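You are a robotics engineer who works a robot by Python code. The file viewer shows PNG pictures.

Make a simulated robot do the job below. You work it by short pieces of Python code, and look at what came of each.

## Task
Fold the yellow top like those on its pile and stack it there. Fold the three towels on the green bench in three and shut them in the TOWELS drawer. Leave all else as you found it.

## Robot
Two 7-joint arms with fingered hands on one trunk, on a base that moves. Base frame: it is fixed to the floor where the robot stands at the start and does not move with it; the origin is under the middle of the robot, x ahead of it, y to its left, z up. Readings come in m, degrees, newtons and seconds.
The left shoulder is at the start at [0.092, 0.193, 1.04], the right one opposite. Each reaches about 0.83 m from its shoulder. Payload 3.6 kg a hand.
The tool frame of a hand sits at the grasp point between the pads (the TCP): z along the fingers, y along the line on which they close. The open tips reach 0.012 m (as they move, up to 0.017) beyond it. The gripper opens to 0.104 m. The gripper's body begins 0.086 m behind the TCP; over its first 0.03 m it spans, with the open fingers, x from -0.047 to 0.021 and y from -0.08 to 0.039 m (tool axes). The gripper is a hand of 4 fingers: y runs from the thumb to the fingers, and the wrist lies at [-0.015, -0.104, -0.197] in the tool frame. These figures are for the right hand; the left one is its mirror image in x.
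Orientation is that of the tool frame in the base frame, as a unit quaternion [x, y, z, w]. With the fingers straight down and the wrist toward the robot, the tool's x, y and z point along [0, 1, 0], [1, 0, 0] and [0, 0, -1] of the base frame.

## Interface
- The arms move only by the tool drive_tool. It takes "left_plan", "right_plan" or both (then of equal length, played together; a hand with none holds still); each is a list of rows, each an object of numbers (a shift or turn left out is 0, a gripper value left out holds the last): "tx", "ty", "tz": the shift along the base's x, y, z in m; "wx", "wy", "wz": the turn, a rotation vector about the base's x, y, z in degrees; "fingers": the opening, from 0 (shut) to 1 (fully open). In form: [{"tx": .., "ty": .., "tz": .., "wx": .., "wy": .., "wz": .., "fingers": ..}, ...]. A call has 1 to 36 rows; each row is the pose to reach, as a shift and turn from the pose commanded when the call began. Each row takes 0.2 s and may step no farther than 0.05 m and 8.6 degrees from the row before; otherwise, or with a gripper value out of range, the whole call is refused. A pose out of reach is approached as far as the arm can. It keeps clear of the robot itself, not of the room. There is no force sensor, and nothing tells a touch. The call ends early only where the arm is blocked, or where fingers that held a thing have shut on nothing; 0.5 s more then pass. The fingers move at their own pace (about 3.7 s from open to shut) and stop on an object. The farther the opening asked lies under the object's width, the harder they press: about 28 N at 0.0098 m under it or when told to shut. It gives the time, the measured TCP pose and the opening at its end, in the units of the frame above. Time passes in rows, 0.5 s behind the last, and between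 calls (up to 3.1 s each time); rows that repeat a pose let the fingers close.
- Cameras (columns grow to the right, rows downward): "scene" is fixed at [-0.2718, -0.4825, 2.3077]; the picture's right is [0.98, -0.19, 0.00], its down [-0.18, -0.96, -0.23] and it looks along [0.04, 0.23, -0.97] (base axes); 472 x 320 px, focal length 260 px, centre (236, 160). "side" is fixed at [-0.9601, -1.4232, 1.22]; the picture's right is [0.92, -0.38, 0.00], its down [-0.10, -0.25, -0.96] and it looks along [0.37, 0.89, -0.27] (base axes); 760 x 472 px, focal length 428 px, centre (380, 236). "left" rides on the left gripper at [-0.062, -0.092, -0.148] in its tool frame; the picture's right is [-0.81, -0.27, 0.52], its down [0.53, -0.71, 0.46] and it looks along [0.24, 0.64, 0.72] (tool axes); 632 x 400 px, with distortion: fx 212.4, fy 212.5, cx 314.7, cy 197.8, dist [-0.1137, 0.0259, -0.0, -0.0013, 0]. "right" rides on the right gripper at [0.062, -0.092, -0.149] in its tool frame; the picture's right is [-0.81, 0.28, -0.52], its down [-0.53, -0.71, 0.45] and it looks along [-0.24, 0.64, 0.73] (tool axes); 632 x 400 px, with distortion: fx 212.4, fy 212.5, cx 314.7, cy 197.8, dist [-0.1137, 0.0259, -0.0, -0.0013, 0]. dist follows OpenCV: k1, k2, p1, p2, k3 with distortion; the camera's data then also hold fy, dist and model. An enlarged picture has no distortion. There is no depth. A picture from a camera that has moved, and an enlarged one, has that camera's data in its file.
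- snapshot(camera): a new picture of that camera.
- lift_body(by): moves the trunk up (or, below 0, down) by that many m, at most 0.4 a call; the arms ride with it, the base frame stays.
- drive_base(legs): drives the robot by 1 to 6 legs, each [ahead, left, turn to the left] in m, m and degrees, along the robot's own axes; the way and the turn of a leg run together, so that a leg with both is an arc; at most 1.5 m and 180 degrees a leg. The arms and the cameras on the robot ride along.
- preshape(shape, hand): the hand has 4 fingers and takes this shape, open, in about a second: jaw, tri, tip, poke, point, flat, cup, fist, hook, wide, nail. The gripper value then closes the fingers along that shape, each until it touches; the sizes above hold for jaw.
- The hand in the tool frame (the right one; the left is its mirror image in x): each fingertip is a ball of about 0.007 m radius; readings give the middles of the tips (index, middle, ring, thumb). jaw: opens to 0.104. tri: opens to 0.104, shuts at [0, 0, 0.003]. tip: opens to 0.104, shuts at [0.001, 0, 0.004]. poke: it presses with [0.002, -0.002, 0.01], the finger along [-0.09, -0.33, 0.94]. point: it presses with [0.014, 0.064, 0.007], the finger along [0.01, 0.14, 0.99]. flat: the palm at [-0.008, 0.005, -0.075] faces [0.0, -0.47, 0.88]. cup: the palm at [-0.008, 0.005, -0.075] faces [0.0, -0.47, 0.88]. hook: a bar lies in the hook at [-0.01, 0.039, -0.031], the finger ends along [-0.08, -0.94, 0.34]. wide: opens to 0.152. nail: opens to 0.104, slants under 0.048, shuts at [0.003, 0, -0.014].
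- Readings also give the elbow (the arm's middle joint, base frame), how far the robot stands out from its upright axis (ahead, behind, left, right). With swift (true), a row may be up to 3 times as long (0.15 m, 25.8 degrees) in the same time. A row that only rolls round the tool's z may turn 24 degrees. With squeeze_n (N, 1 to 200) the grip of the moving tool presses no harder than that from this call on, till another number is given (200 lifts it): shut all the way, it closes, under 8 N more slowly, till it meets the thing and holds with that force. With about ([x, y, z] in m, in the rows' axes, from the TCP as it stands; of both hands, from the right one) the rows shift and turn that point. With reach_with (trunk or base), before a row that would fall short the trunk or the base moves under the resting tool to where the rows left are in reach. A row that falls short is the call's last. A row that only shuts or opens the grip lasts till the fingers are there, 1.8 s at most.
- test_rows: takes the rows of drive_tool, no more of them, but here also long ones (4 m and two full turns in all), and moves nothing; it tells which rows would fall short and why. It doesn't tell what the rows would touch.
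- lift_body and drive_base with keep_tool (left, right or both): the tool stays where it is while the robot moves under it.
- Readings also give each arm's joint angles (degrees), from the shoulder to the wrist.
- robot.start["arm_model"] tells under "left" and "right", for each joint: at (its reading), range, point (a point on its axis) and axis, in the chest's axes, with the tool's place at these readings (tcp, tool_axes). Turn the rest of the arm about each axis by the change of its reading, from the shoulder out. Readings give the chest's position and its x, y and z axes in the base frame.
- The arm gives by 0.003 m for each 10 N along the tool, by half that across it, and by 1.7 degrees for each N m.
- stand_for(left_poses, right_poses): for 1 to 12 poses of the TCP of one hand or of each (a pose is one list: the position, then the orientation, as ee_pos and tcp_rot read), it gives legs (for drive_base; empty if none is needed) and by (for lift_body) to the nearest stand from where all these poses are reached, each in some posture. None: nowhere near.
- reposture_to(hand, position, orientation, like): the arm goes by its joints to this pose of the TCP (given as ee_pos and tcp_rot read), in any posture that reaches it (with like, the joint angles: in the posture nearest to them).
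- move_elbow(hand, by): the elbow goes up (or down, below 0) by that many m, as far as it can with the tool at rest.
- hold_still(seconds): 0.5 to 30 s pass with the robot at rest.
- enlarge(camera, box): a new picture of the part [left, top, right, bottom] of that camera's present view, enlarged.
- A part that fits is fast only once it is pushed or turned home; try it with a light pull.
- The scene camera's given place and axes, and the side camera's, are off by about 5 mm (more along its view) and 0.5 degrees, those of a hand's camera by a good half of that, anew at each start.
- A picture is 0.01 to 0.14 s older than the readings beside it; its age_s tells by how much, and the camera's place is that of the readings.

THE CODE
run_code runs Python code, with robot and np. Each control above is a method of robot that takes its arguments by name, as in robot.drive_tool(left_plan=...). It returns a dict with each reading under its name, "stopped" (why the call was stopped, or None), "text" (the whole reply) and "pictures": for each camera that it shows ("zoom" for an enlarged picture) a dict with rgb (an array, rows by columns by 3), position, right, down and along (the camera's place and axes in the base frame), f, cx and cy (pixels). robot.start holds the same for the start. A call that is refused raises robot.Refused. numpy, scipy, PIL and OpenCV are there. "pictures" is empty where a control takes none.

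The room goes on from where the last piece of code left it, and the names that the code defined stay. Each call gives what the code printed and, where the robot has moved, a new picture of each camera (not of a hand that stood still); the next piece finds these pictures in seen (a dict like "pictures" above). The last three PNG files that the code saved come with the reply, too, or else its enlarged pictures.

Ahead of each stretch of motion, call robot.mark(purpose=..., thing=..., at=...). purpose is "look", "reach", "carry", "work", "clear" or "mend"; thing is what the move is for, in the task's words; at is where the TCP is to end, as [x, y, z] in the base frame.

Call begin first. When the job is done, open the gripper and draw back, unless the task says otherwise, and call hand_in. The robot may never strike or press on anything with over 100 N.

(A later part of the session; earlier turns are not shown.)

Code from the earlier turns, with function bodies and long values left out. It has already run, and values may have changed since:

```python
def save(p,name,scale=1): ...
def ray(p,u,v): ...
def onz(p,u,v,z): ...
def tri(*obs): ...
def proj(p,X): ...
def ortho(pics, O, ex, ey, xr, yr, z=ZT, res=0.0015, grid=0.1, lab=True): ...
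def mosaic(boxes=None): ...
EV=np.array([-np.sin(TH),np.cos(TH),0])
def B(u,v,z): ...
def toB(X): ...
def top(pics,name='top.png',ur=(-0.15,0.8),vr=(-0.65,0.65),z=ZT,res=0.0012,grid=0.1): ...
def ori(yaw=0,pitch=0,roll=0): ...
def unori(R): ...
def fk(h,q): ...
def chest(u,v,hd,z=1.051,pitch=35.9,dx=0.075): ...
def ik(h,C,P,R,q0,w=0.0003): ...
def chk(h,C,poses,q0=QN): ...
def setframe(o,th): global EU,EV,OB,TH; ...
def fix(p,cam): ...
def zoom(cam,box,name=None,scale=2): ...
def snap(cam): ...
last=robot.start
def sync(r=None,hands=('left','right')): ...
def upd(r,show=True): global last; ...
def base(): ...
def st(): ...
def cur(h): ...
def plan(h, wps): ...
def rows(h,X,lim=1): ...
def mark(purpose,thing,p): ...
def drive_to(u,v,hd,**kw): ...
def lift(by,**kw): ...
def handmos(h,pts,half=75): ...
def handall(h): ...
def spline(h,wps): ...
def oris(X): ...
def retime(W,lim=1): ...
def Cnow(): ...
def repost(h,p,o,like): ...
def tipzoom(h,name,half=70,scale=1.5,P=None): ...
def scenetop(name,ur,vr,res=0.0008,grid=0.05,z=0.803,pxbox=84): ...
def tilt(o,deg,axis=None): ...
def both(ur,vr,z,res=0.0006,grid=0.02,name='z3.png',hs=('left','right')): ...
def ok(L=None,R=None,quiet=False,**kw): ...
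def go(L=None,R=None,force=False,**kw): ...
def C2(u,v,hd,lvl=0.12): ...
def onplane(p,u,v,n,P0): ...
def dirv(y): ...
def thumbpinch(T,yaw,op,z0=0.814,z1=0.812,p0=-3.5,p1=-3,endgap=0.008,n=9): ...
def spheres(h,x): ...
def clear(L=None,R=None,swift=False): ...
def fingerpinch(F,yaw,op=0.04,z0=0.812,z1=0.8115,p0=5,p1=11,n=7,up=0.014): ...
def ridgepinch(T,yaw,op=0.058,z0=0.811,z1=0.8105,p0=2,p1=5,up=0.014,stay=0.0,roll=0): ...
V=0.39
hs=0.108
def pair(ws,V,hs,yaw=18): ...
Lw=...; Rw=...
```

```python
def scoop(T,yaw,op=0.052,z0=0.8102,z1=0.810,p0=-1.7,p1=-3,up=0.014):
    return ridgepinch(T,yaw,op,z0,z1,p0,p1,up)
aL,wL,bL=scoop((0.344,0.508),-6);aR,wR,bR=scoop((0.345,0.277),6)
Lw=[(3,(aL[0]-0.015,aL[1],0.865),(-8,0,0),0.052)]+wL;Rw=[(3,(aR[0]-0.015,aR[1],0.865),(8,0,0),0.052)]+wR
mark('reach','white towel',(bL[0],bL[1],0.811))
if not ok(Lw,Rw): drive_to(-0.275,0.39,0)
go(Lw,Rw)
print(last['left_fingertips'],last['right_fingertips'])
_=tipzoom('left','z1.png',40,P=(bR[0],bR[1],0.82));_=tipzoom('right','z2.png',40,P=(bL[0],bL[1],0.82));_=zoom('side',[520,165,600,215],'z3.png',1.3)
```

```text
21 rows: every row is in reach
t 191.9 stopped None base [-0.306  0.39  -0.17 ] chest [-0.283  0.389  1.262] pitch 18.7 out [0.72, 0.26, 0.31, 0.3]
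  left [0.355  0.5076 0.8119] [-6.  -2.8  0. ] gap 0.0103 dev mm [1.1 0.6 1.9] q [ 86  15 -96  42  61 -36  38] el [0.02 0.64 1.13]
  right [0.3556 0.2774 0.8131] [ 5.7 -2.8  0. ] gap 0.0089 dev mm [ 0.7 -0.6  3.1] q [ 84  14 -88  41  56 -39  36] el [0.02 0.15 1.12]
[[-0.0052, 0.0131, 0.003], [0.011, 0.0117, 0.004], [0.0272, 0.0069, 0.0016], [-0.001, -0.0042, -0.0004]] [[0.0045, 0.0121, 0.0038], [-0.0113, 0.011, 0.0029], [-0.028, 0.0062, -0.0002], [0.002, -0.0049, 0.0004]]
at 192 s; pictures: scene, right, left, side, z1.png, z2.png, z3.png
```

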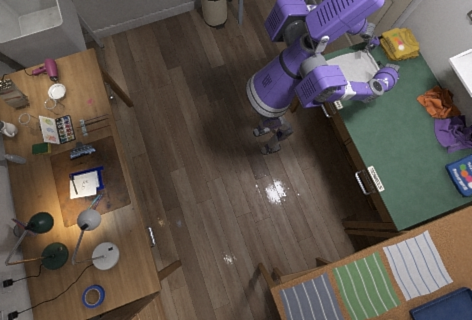

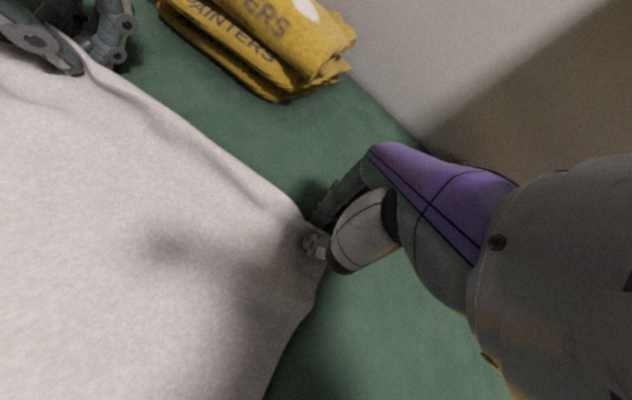

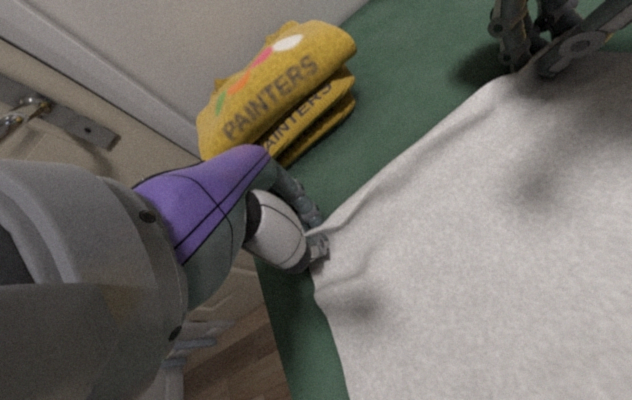

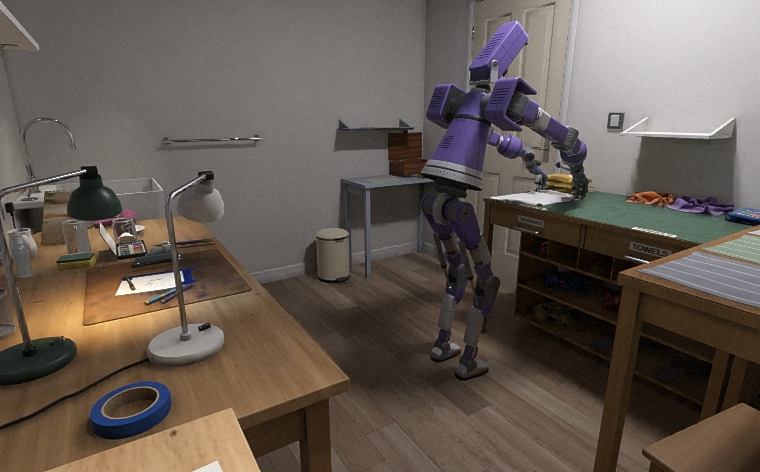

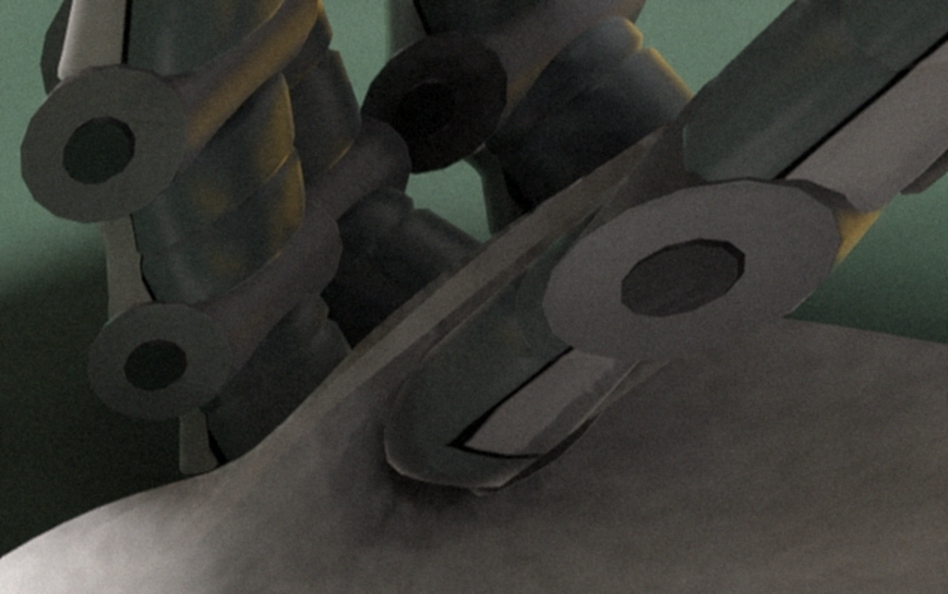

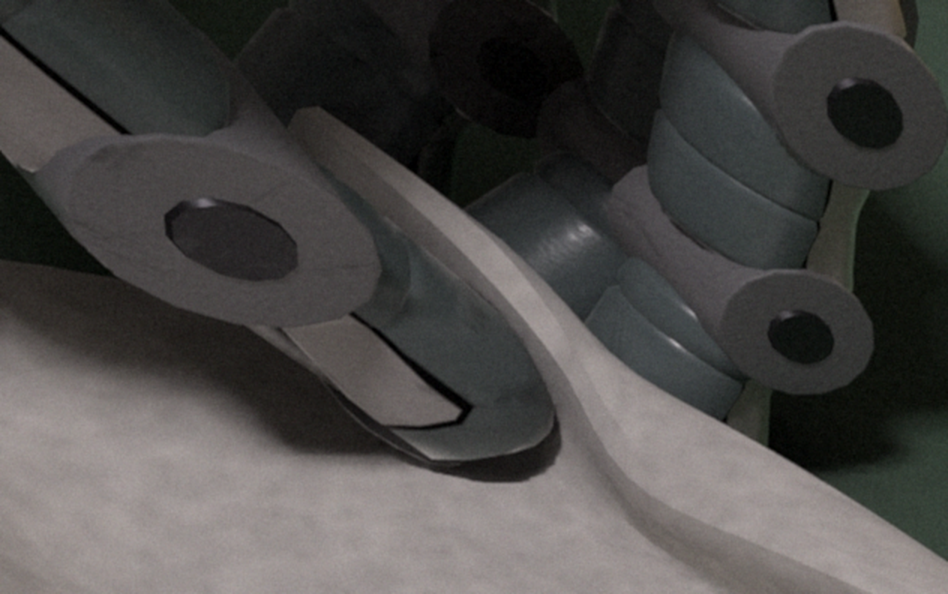

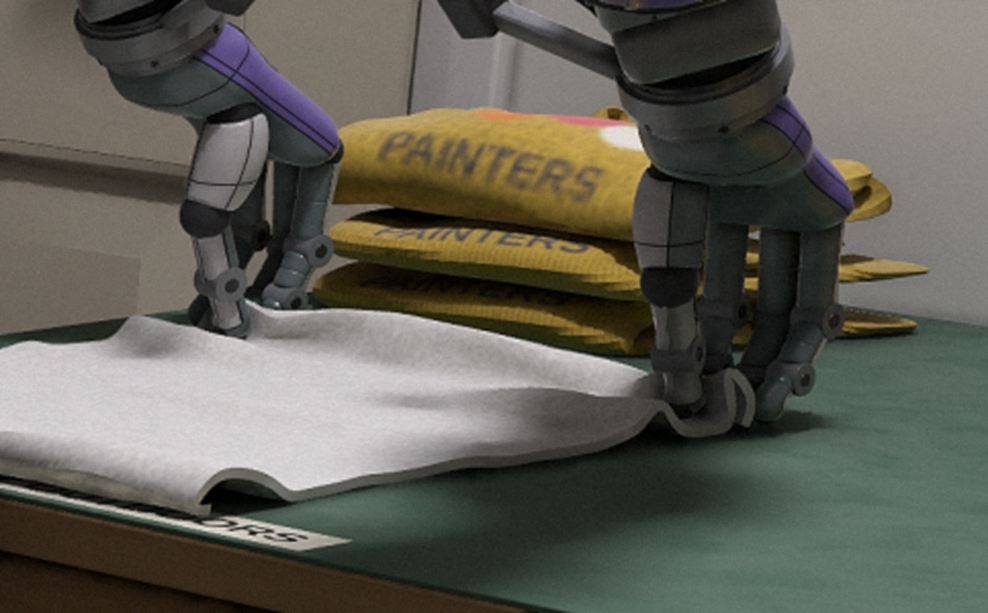

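```python
V=0.393;hs=0.117
mark('work','white towel',(0.24,V+hs,0.83))
Lw,Rw=pair([(3,0.368,0.85,2),(4,0.372,0.90,10)],V,hs,6)
go(Lw,Rw)
sz=zoom('side',[484,165,594,225],'z3.png',1.5)
_=scenetop('z2.png',(-0.06,0.44),(0.2,0.62),z=0.804,res=0.0006,grid=0.02)
```

```text
t 194.0 stopped None base [-0.306  0.39  -0.17 ] chest [-0.283  0.389  1.262] pitch 18.7 out [0.73, 0.26, 0.38, 0.37]
  left [0.3726 0.5108 0.9008] [-6.2  9.7  1.3] gap 0.01 dev mm [0.6 0.8 0.8] q [ 92  27 -96  66  39 -40  61] el [0.02 0.7  1.17]
  right [0.3709 0.2746 0.9016] [ 5.9  9.7 -1.2] gap 0.0067 dev mm [-1.1 -1.4  1.6] q [ 88  26 -88  67  36 -44  57] el [0.01 0.09 1.15]
at 194 s; pictures: scene, right, left, side, z3.png, z2.png
```

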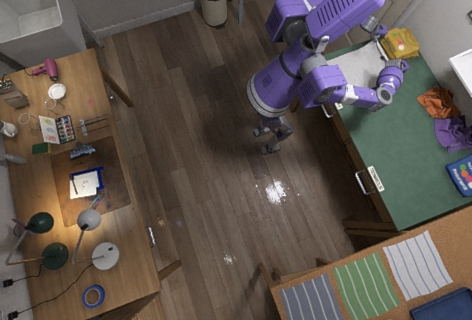

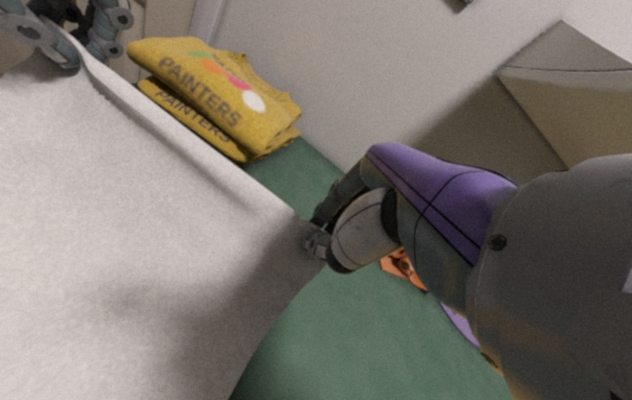

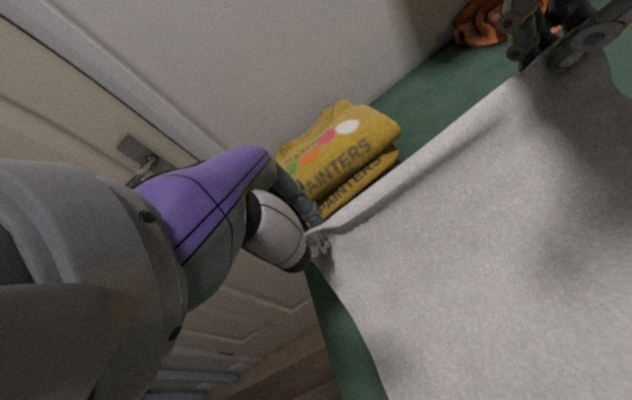

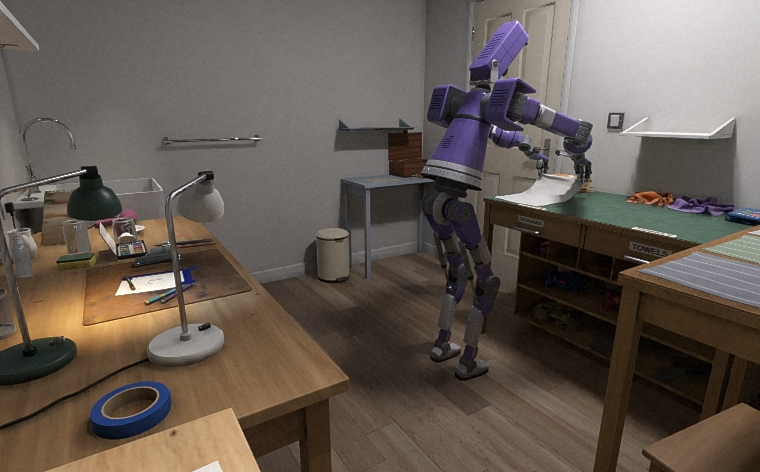

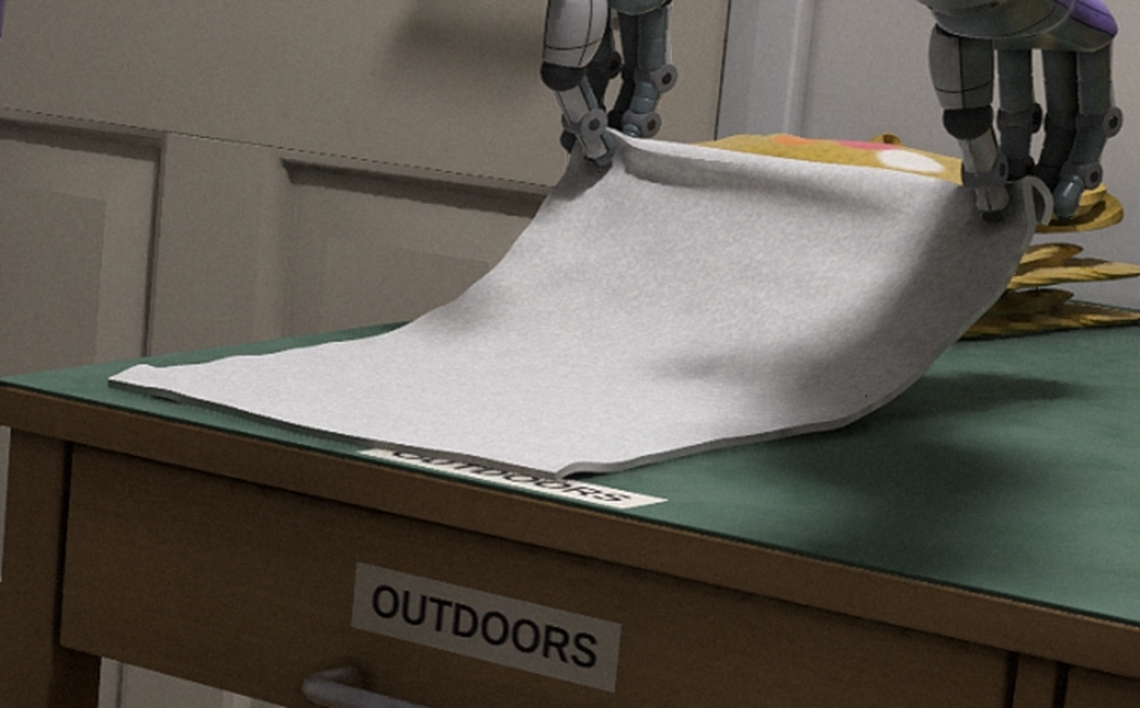

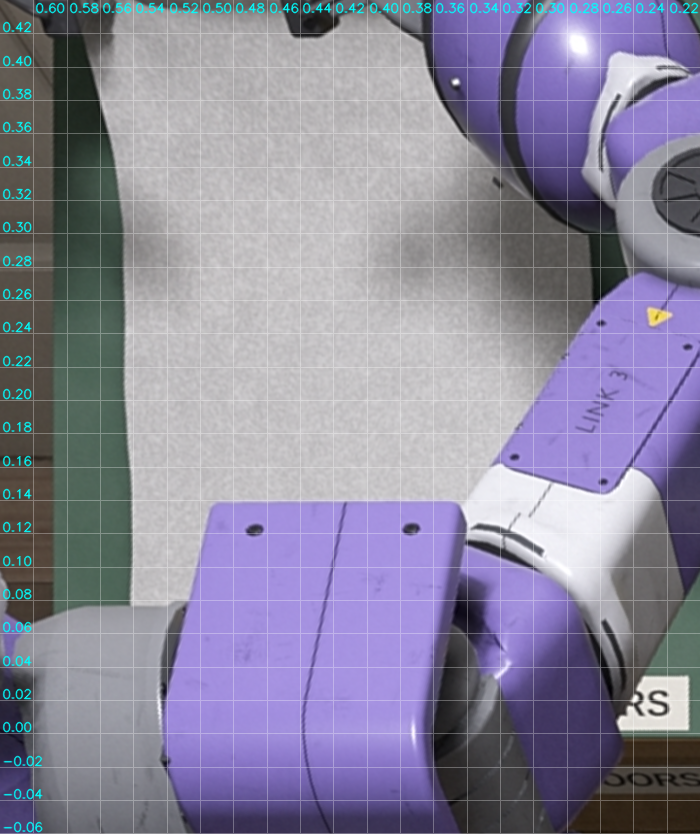

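```python
nl=toB(onplane(sz,108/1.5,380/1.5,EV,B(0,0.538,0)));nr=toB(onplane(sz,555/1.5,476/1.5,EV,B(0,0.262,0)))
print(nl,nr,toB(onz(sz,108/1.5,380/1.5,0.802)),toB(onz(sz,555/1.5,476/1.5,0.801)))
print('label check',toB(onz(sz,668/1.5,499/1.5,0.801)),toB(onz(sz,620/1.5,509/1.5,0.801)))
u0=(nl[0]+nr[0])/2
V=0.398
Lw,Rw=pair([(3,0.335,0.895,20),(4,0.275,0.865,35),(4,u0+0.212,0.826,45)],V,hs,6)
go(Lw,Rw)
sz=zoom('side',[484,165,594,225],'z3.png',1.5)
P=both((-0.03,0.4),(0.18,0.62),0.804,name='z1.png',res=0.0007)
```

```text
[0.0268 0.538  0.8024] [0.0247 0.262  0.8017] [0.0285 0.5396 0.802 ] [0.0275 0.2642 0.801 ]
label check [0.0287 0.2041 0.801 ] [-0.0073  0.2018  0.801 ]
t 197.3 stopped None base [-0.306  0.39  -0.17 ] chest [-0.282  0.389  1.262] pitch 18.7 out [0.57, 0.26, 0.43, 0.42]
  left [0.2379 0.516  0.8261] [-8.2 44.6  5.8] gap 0.0086 dev mm [0.2 1.  0.1] q [ 59  38 -92  90 -51 -61 115] el [-0.09  0.75  1.05]
  right [0.2371 0.2793 0.8263] [ 7.9 44.5 -5.7] gap 0.0057 dev mm [-0.6 -1.7  0.3] q [ 55  36 -86  90 -52 -60 111] el [-0.1   0.04  1.04]
at 197 s; pictures: scene, right, left, side, z3.png, z1.png
```

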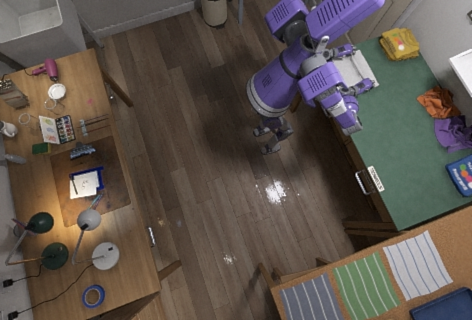

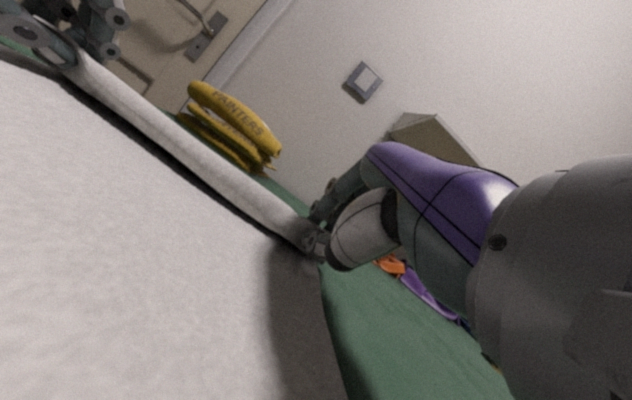

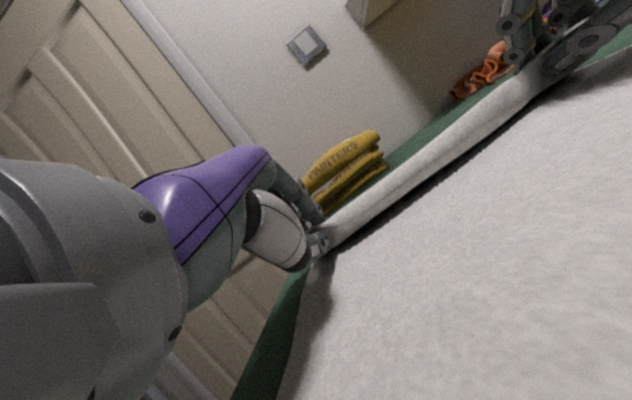

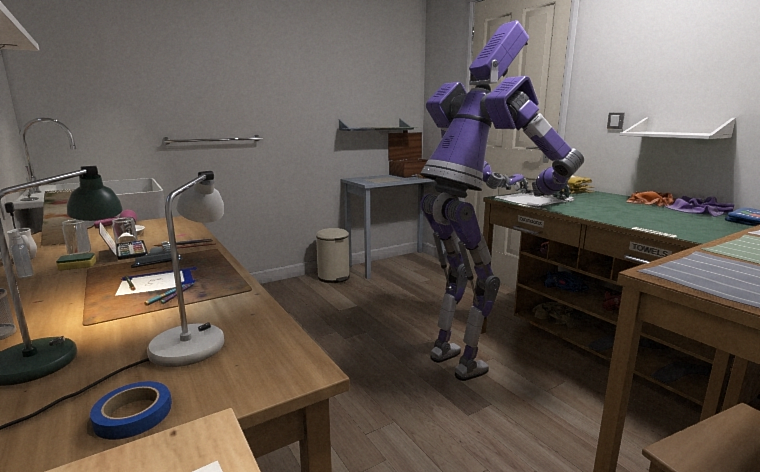

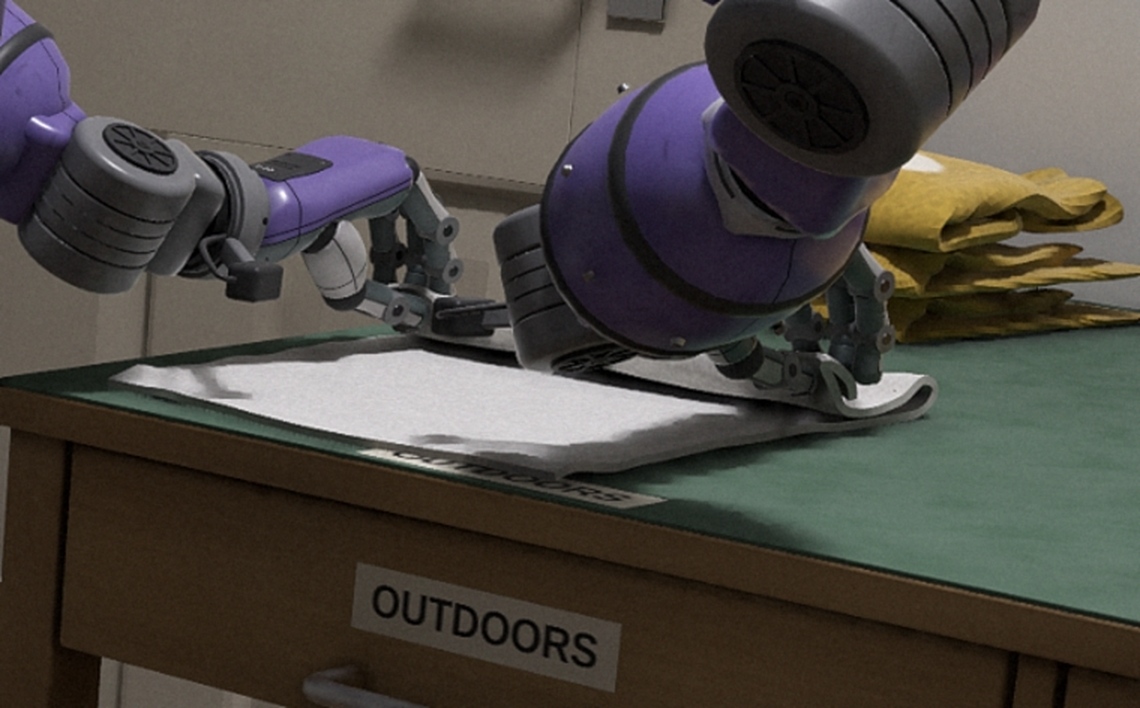

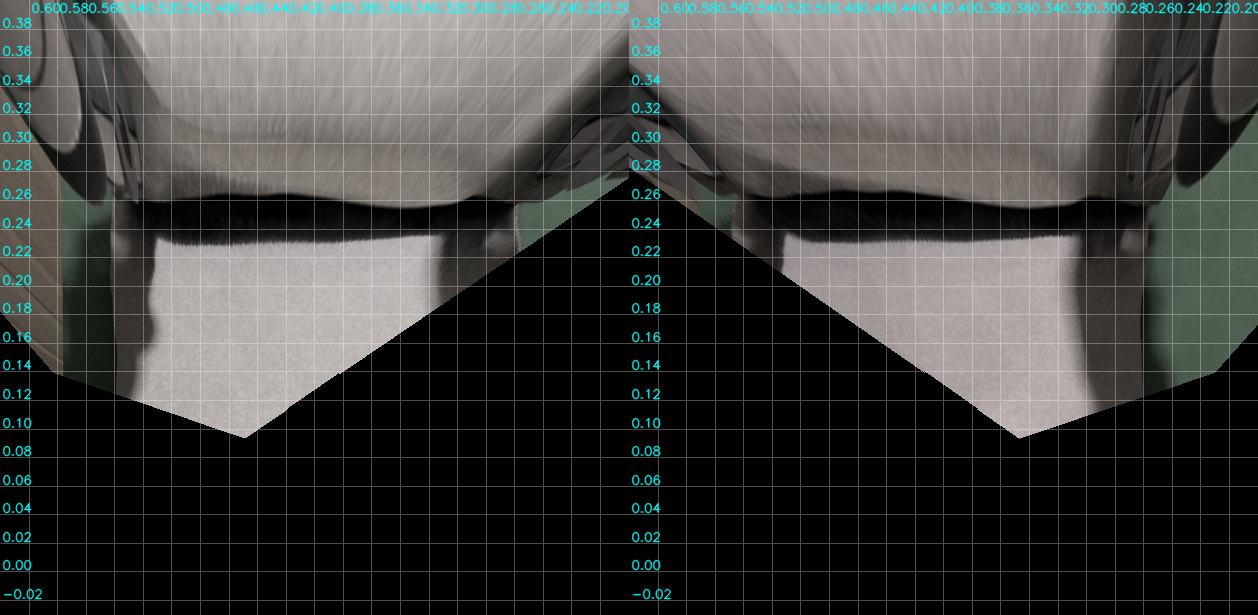

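```python
print('fold',toB(onplane(sz,937/1.5,395/1.5,EV,B(0,0.258,0))))
mark('clear','white towel',(0.22,V+hs,0.90))
Lw,Rw=pair([(5,0.234,0.828,42,0.022),(5,0.175,0.831,35,0.032),(4,0.18,0.88,18,0.045),(4,0.23,0.90,2,0.052)],V,hs,6)
go(Lw,Rw)
sz=zoom('side',[484,175,584,225],'z3.png',1.5)
P=both((0.0,0.4),(0.18,0.62),0.808,name='z1.png',res=0.0007)
```

```text
fold [0.302 0.258 0.812]
t 201.4 stopped None base [-0.306  0.39  -0.17 ] chest [-0.282  0.389  1.262] pitch 18.8 out [0.6, 0.26, 0.45, 0.44]
  left [0.2307 0.5167 0.9014] [-6.   1.9  0.3] gap 0.051 dev mm [0.7 1.7 1.4] q [ 84  44 -86 103  33 -62  67] el [-0.04  0.78  1.15]
  right [0.2301 0.2792 0.9009] [ 5.7  1.8 -0.5] gap 0.0513 dev mm [ 0.1 -1.8  0.9] q [ 78  40 -79 103  30 -66  64] el [-0.04  0.02  1.13]
at 201 s; pictures: scene, right, left, side, z3.png, z1.png
```

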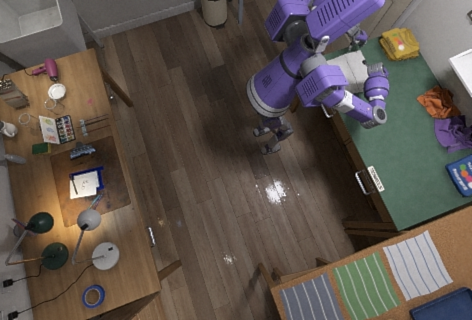

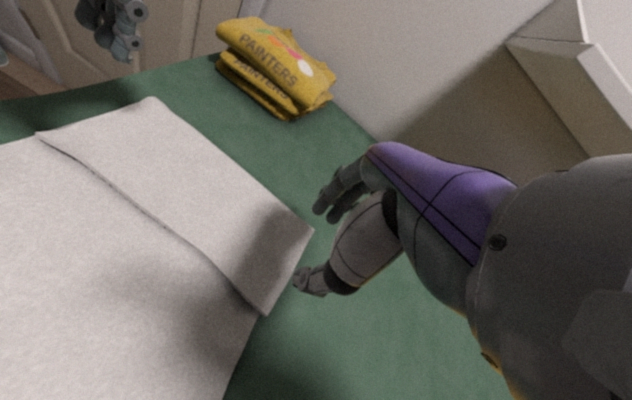

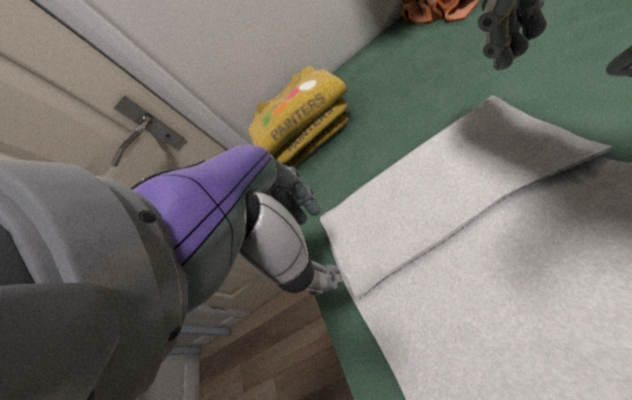

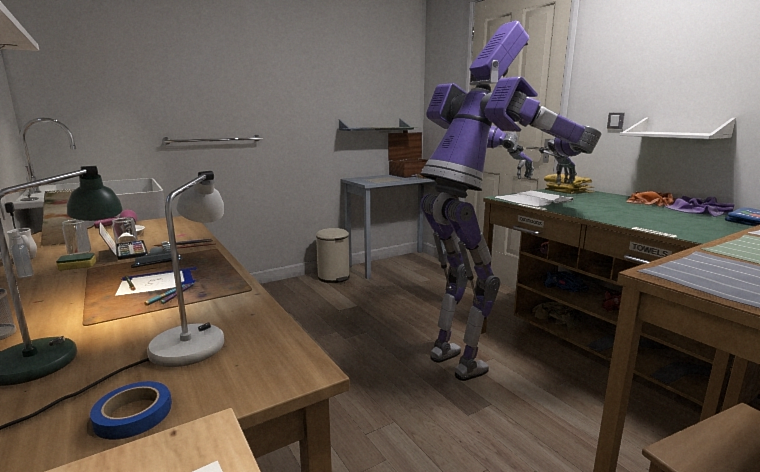

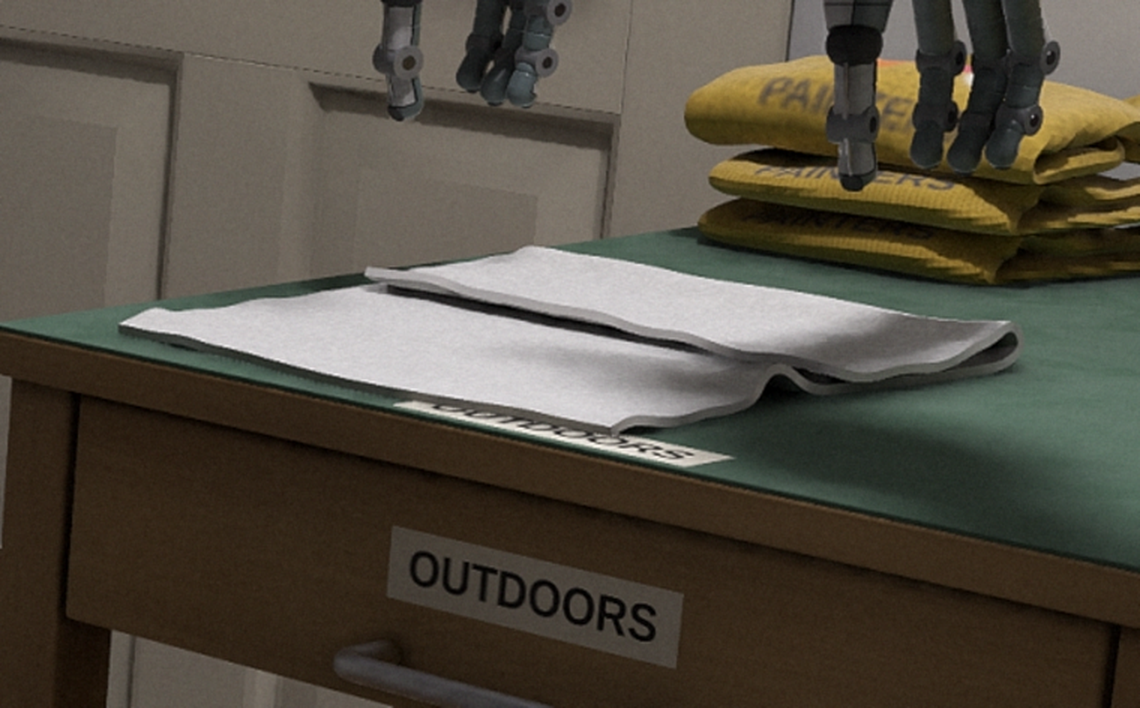

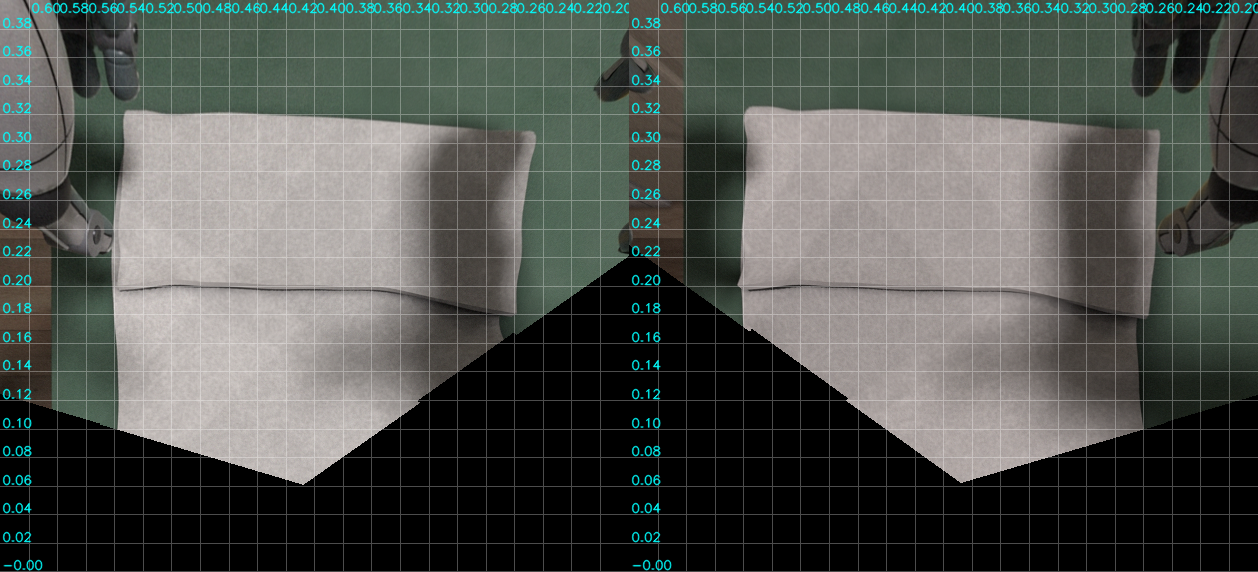

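```python
def scoop2(T,yaw,op=0.046): return ridgepinch(T,yaw,op,0.8123,0.8115,-5,-6,0.02)
aL,wL,bL=scoop2((0.280,0.51),-7);aR,wR,bR=scoop2((0.268,0.279),4)
Lw=[(3,(aL[0]-0.01,aL[1],0.868),(-7,-3,0),0.046)]+wL;Rw=[(3,(aR[0]-0.01,aR[1],0.868),(4,-3,0),0.046)]+wR
mark('reach','white towel',(bL[0],bL[1],0.812))
go(Lw,Rw)
print(last['left_fingertips'],last['right_fingertips'])
_=zoom('side',[500,170,590,225],'z3.png',1.3)
```

```text
t 206.1 stopped None base [-0.306  0.39  -0.17 ] chest [-0.283  0.389  1.262] pitch 18.7 out [0.66, 0.26, 0.38, 0.38]
  left [0.2908 0.5091 0.8148] [-6.9 -6.  -0. ] gap 0.0092 dev mm [0.9 0.3 3.3] q [ 82  27 -89  68  47 -48  50] el [-0.    0.7   1.12]
  right [0.2782 0.2782 0.8143] [ 3.6 -6.1 -0.1] gap 0.0089 dev mm [ 0.2 -1.5  2.8] q [ 76  27 -80  72  39 -54  53] el [-0.02  0.08  1.1 ]
[[-0.0065, 0.0119, 0.0039], [0.0104, 0.0123, 0.0037], [0.0281, 0.0072, 0.0005], [-0.0018, -0.0043, -0.0001]] [[0.0052, 0.0144, 0.005], [-0.0103, 0.0116, 0.0018], [-0.0279, 0.0063, -0.0001], [0.0029, -0.0038, -0.0008]]
at 206 s; pictures: scene, right, left, side, z3.png
```

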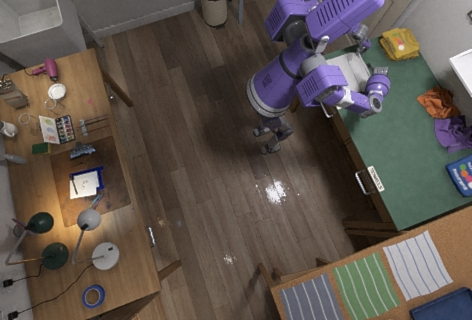

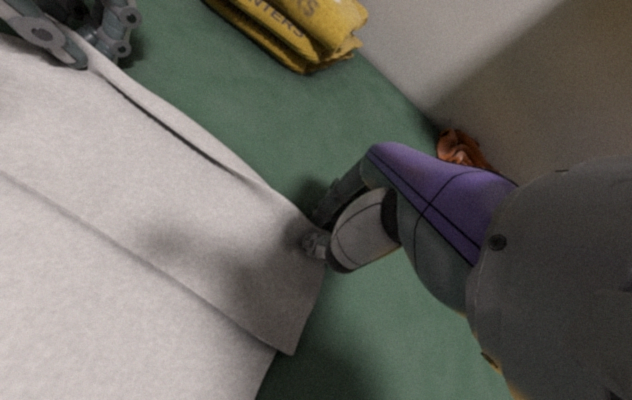

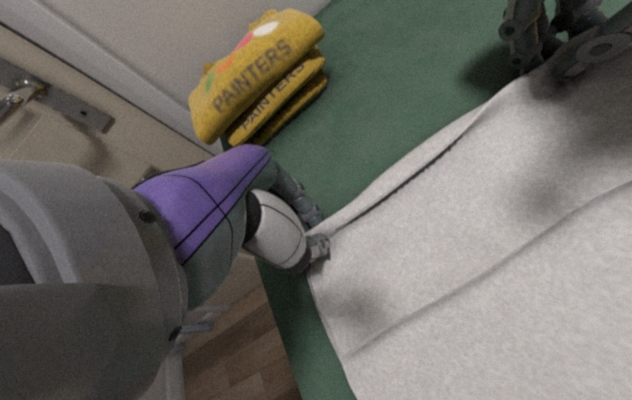

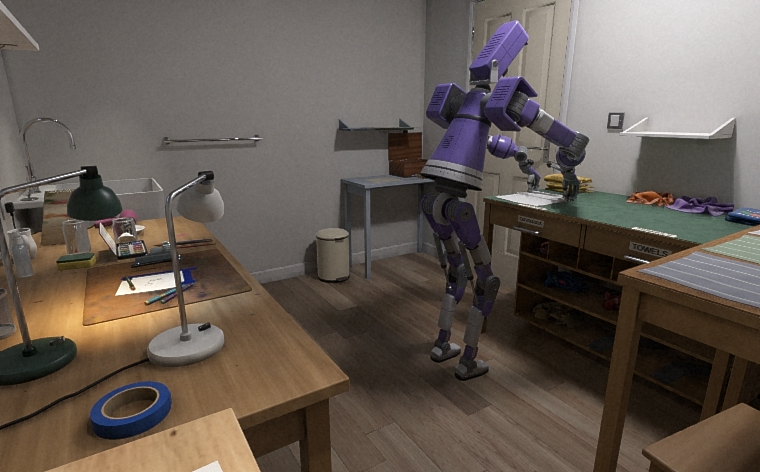

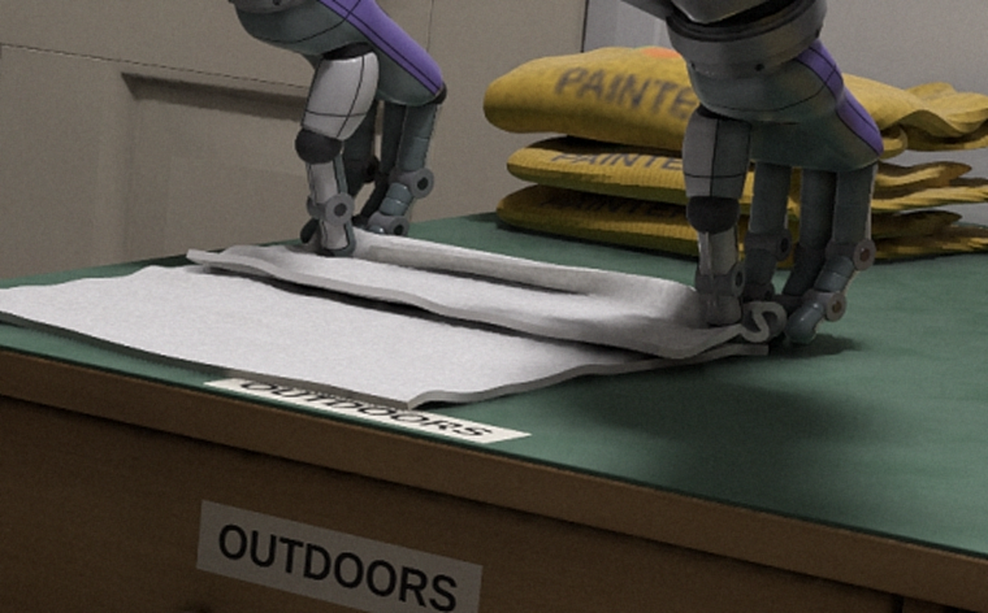

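```python
V=0.395;hs=0.117
mark('work','white towel',(0.09,V+hs,0.835))
Lw,Rw=pair([(3,0.293,0.85,0),(3,0.28,0.895,12)],V,hs,6)
go(Lw,Rw)
sz=zoom('side',[484,160,594,225],'z3.png',1.5)
P=both((0.0,0.3),(0.18,0.62),0.804,name='z1.png',res=0.0007)
```

```text
t 207.8 stopped None base [-0.306  0.39  -0.17 ] chest [-0.283  0.389  1.263] pitch 18.6 out [0.63, 0.26, 0.44, 0.43]
  left [0.28   0.5131 0.897 ] [-6.2 12.   1.4] gap 0.0059 dev mm [-0.   1.1  2. ] q [ 81  40 -86  96  20 -54  71] el [-0.03  0.76  1.14]
  right [0.2794 0.2764 0.8957] [ 5.8 11.8 -1.3] gap 0.0059 dev mm [-0.6 -1.6  0.7] q [ 75  38 -78  95  18 -57  67] el [-0.04  0.03  1.12]
at 214 s; pictures: scene, right, left, side, z3.png, z1.png
```

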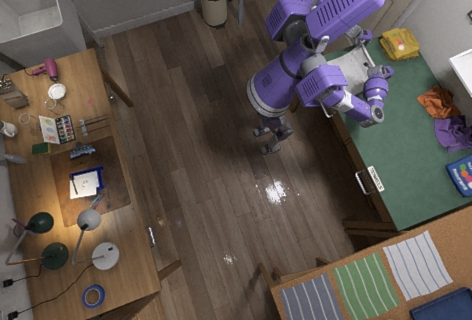

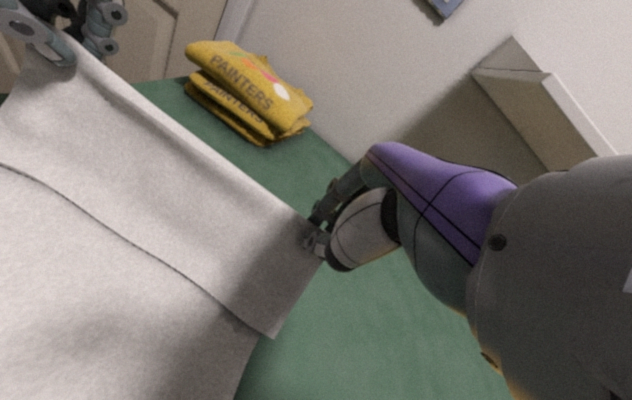

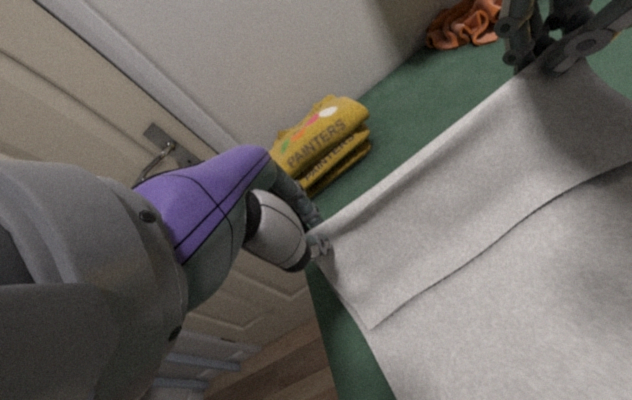

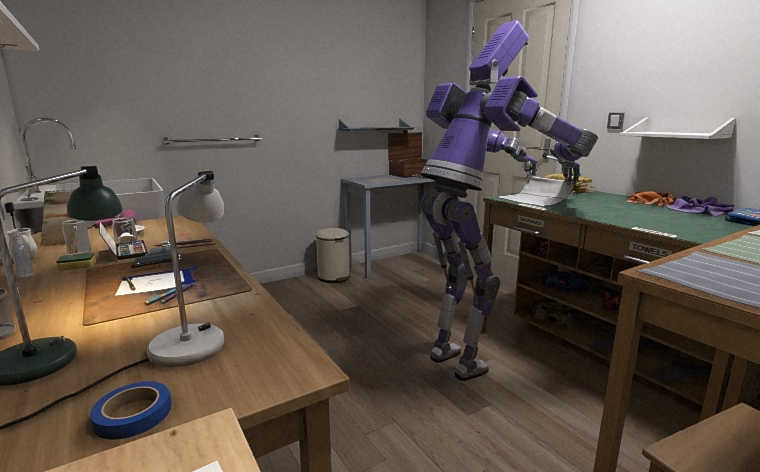

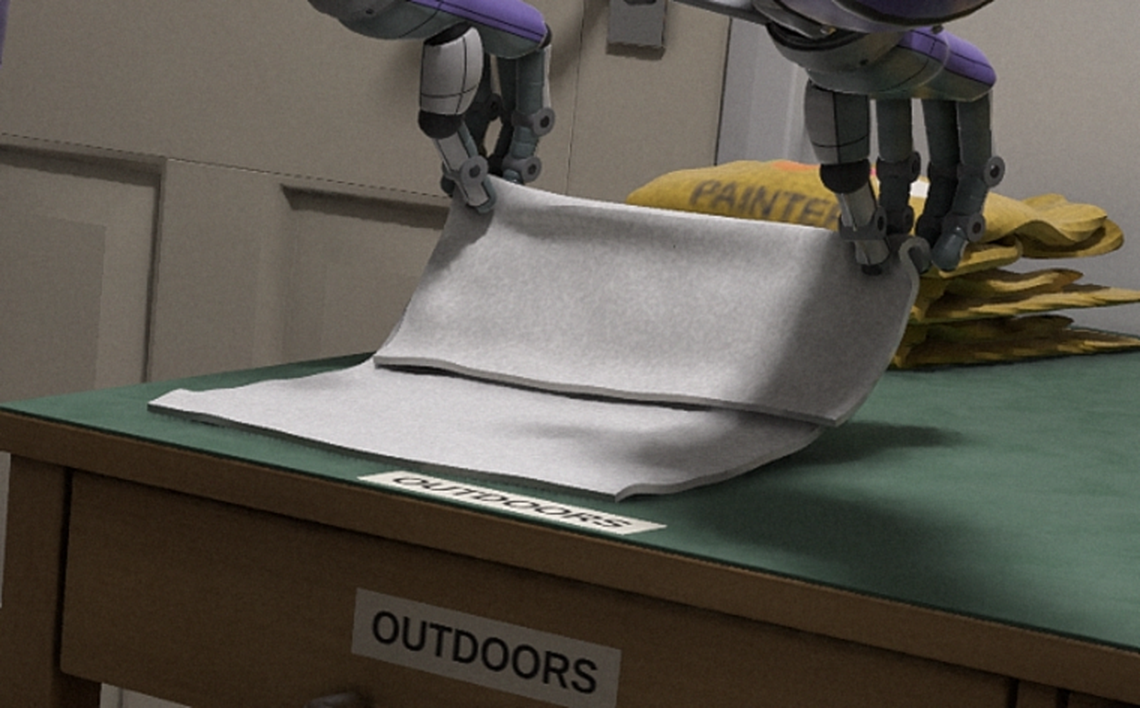

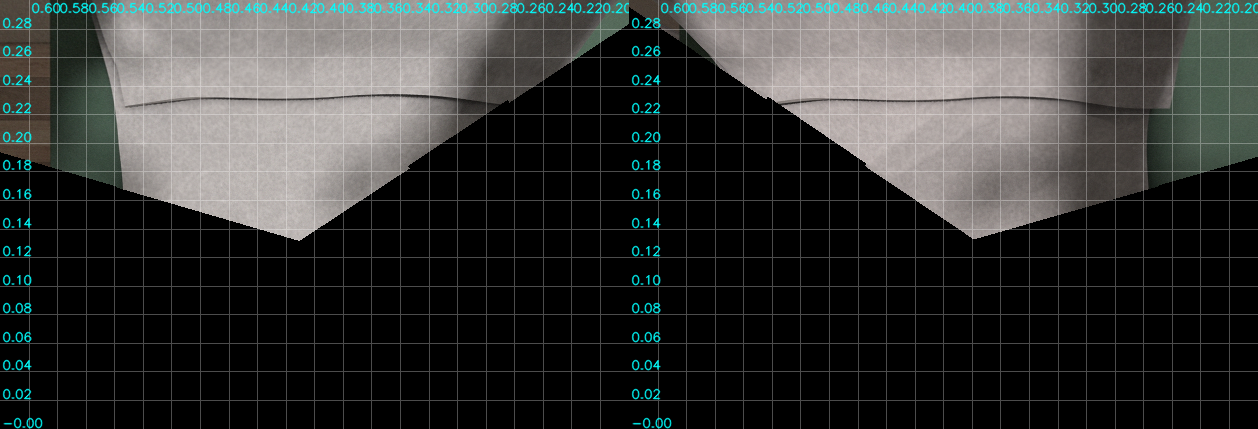

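```python
nl=toB(onplane(sz,148/1.5,404/1.5,EV,B(0,0.536,0)));nr=toB(onplane(sz,617/1.5,496/1.5,EV,B(0,0.26,0)));print(nl,nr)
u0=(nl[0]+nr[0])/2+0.005
V=0.397
Lw,Rw=pair([(3,0.22,0.905,24),(3,0.145,0.885,36),(4,u0+0.022,0.836,42)],V,hs,6)
go(Lw,Rw)
sz=zoom('side',[484,165,584,225],'z3.png',1.5)
P=both((-0.02,0.25),(0.18,0.62),0.804,name='z1.png',res=0.0007)
```

```text
[0.0537 0.536  0.801 ] [0.066  0.26   0.8002]
t 218.5 stopped None base [-0.306  0.39  -0.17 ] chest [-0.283  0.389  1.263] pitch 18.7 out [0.42, 0.26, 0.47, 0.46]
  left [0.0865 0.5147 0.8371] [-7.9 41.8  5.1] gap 0.0054 dev mm [-0.4  0.7  1.1] q [ 46  48 -96 115 -58 -77 107] el [-0.16  0.79  1.05]
  right [0.0865 0.2782 0.8369] [ 7.6 41.8 -5.2] gap 0.0059 dev mm [-0.4 -1.8  0.9] q [ 42  45 -90 114 -59 -76 103] el [-0.17 -0.01  1.03]
at 219 s; pictures: scene, right, left, side, z3.png, z1.png
```

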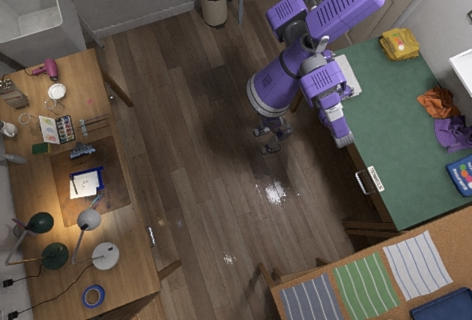

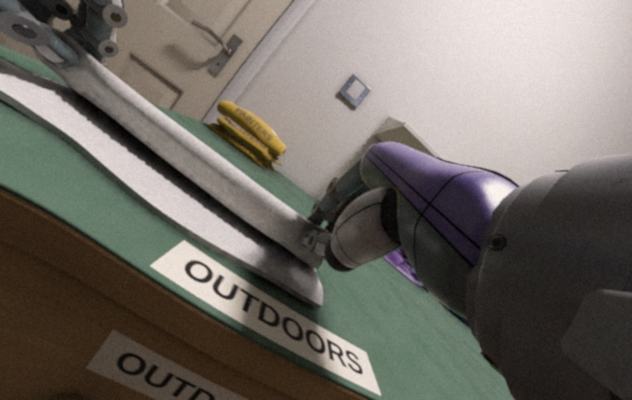

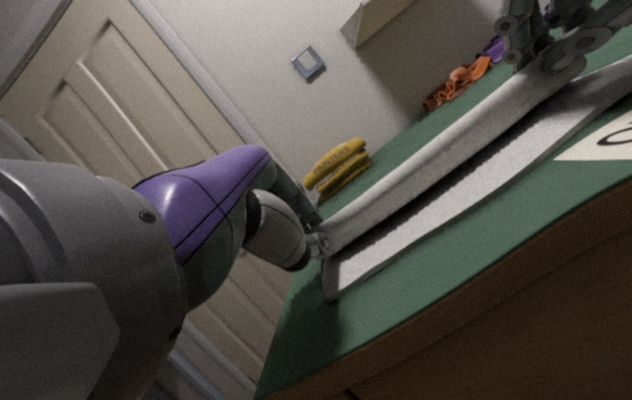

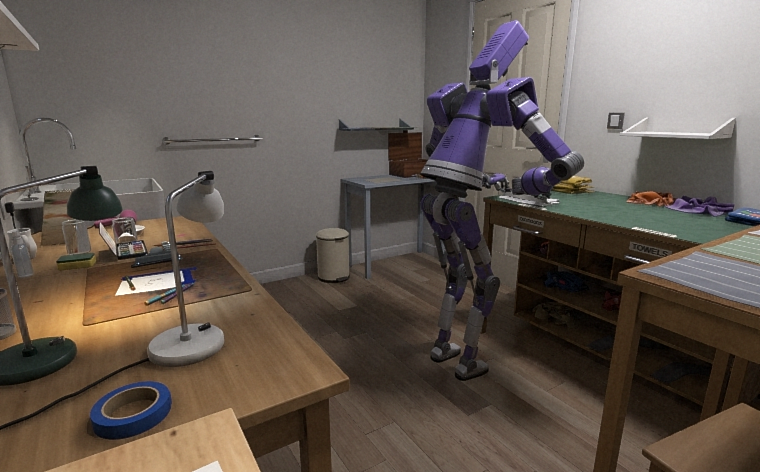

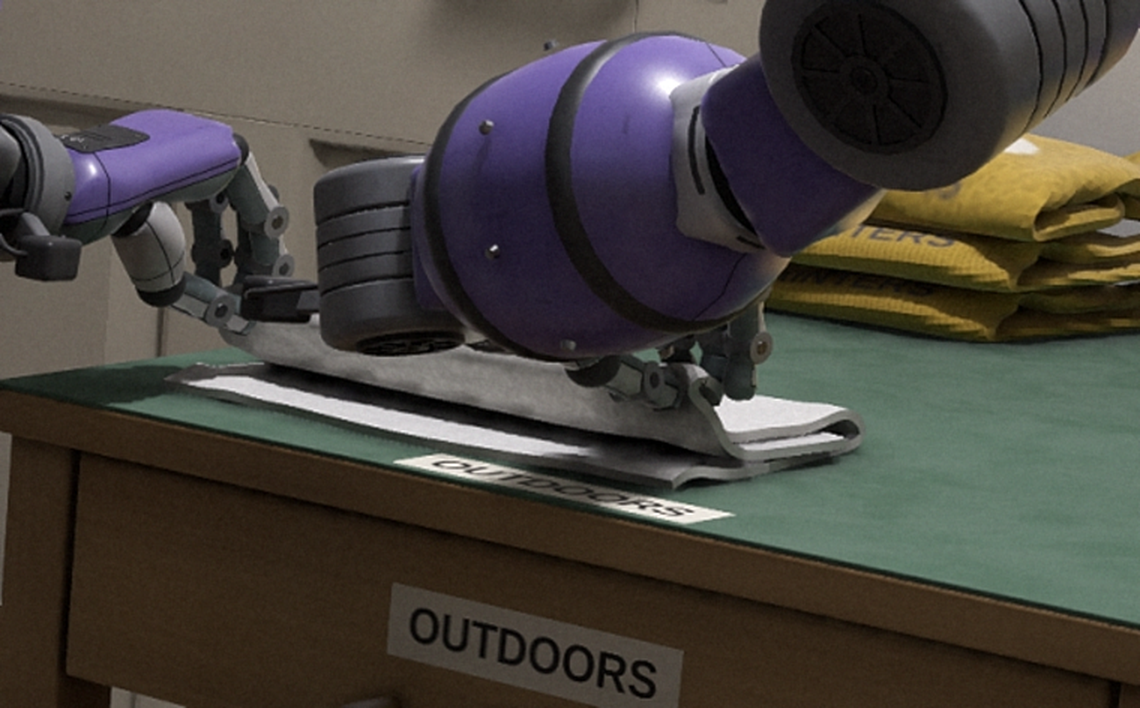

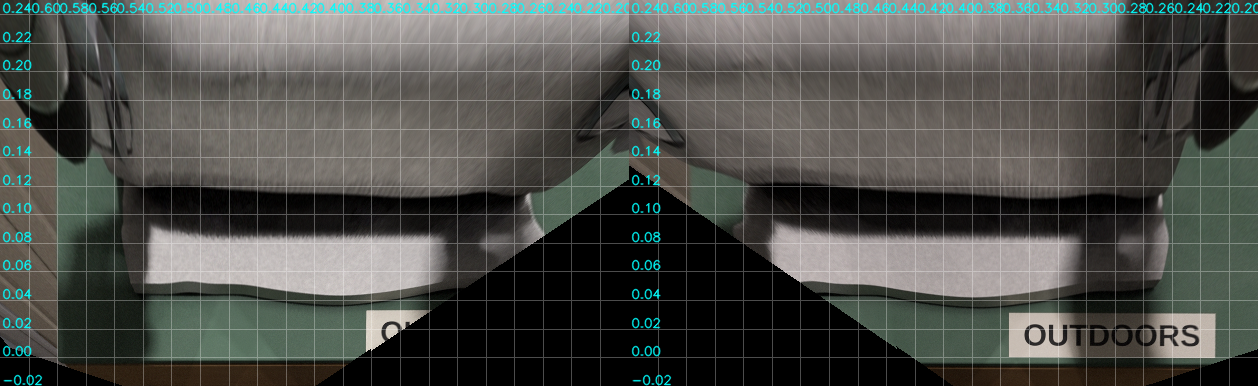

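```python
mark('clear','white towel',(0.16,V+hs,0.93))
Lw,Rw=pair([(2,0.076,0.831,42),(4,0.073,0.833,40,0.02),(4,0.03,0.838,34,0.028),(4,0.05,0.89,20,0.02),(5,0.16,0.93,5,0.0)],V,hs,6)
go(Lw,Rw)
sz=zoom('side',[484,175,574,225],'z3.png',1.5)
P=both((-0.02,0.28),(0.18,0.62),0.812,name='z1.png',res=0.0007)
```

```text
t 223.6 stopped None base [-0.306  0.39  -0.17 ] chest [-0.282  0.389  1.262] pitch 18.8 out [0.51, 0.26, 0.48, 0.47]
  left [0.16   0.5152 0.9313] [-6.   4.9  0.5] gap 0.0 dev mm [0.  1.2 1.3] q [ 75  51 -79 123  24 -73  72] el [-0.08  0.8   1.14]
  right [0.1598 0.2779 0.9313] [ 5.7  4.7 -0.7] gap 0.0 dev mm [-0.2 -2.1  1.3] q [ 68  46 -71 123  23 -78  68] el [-0.08 -0.01  1.11]
at 224 s; pictures: scene, right, left, side, z3.png, z1.png
```

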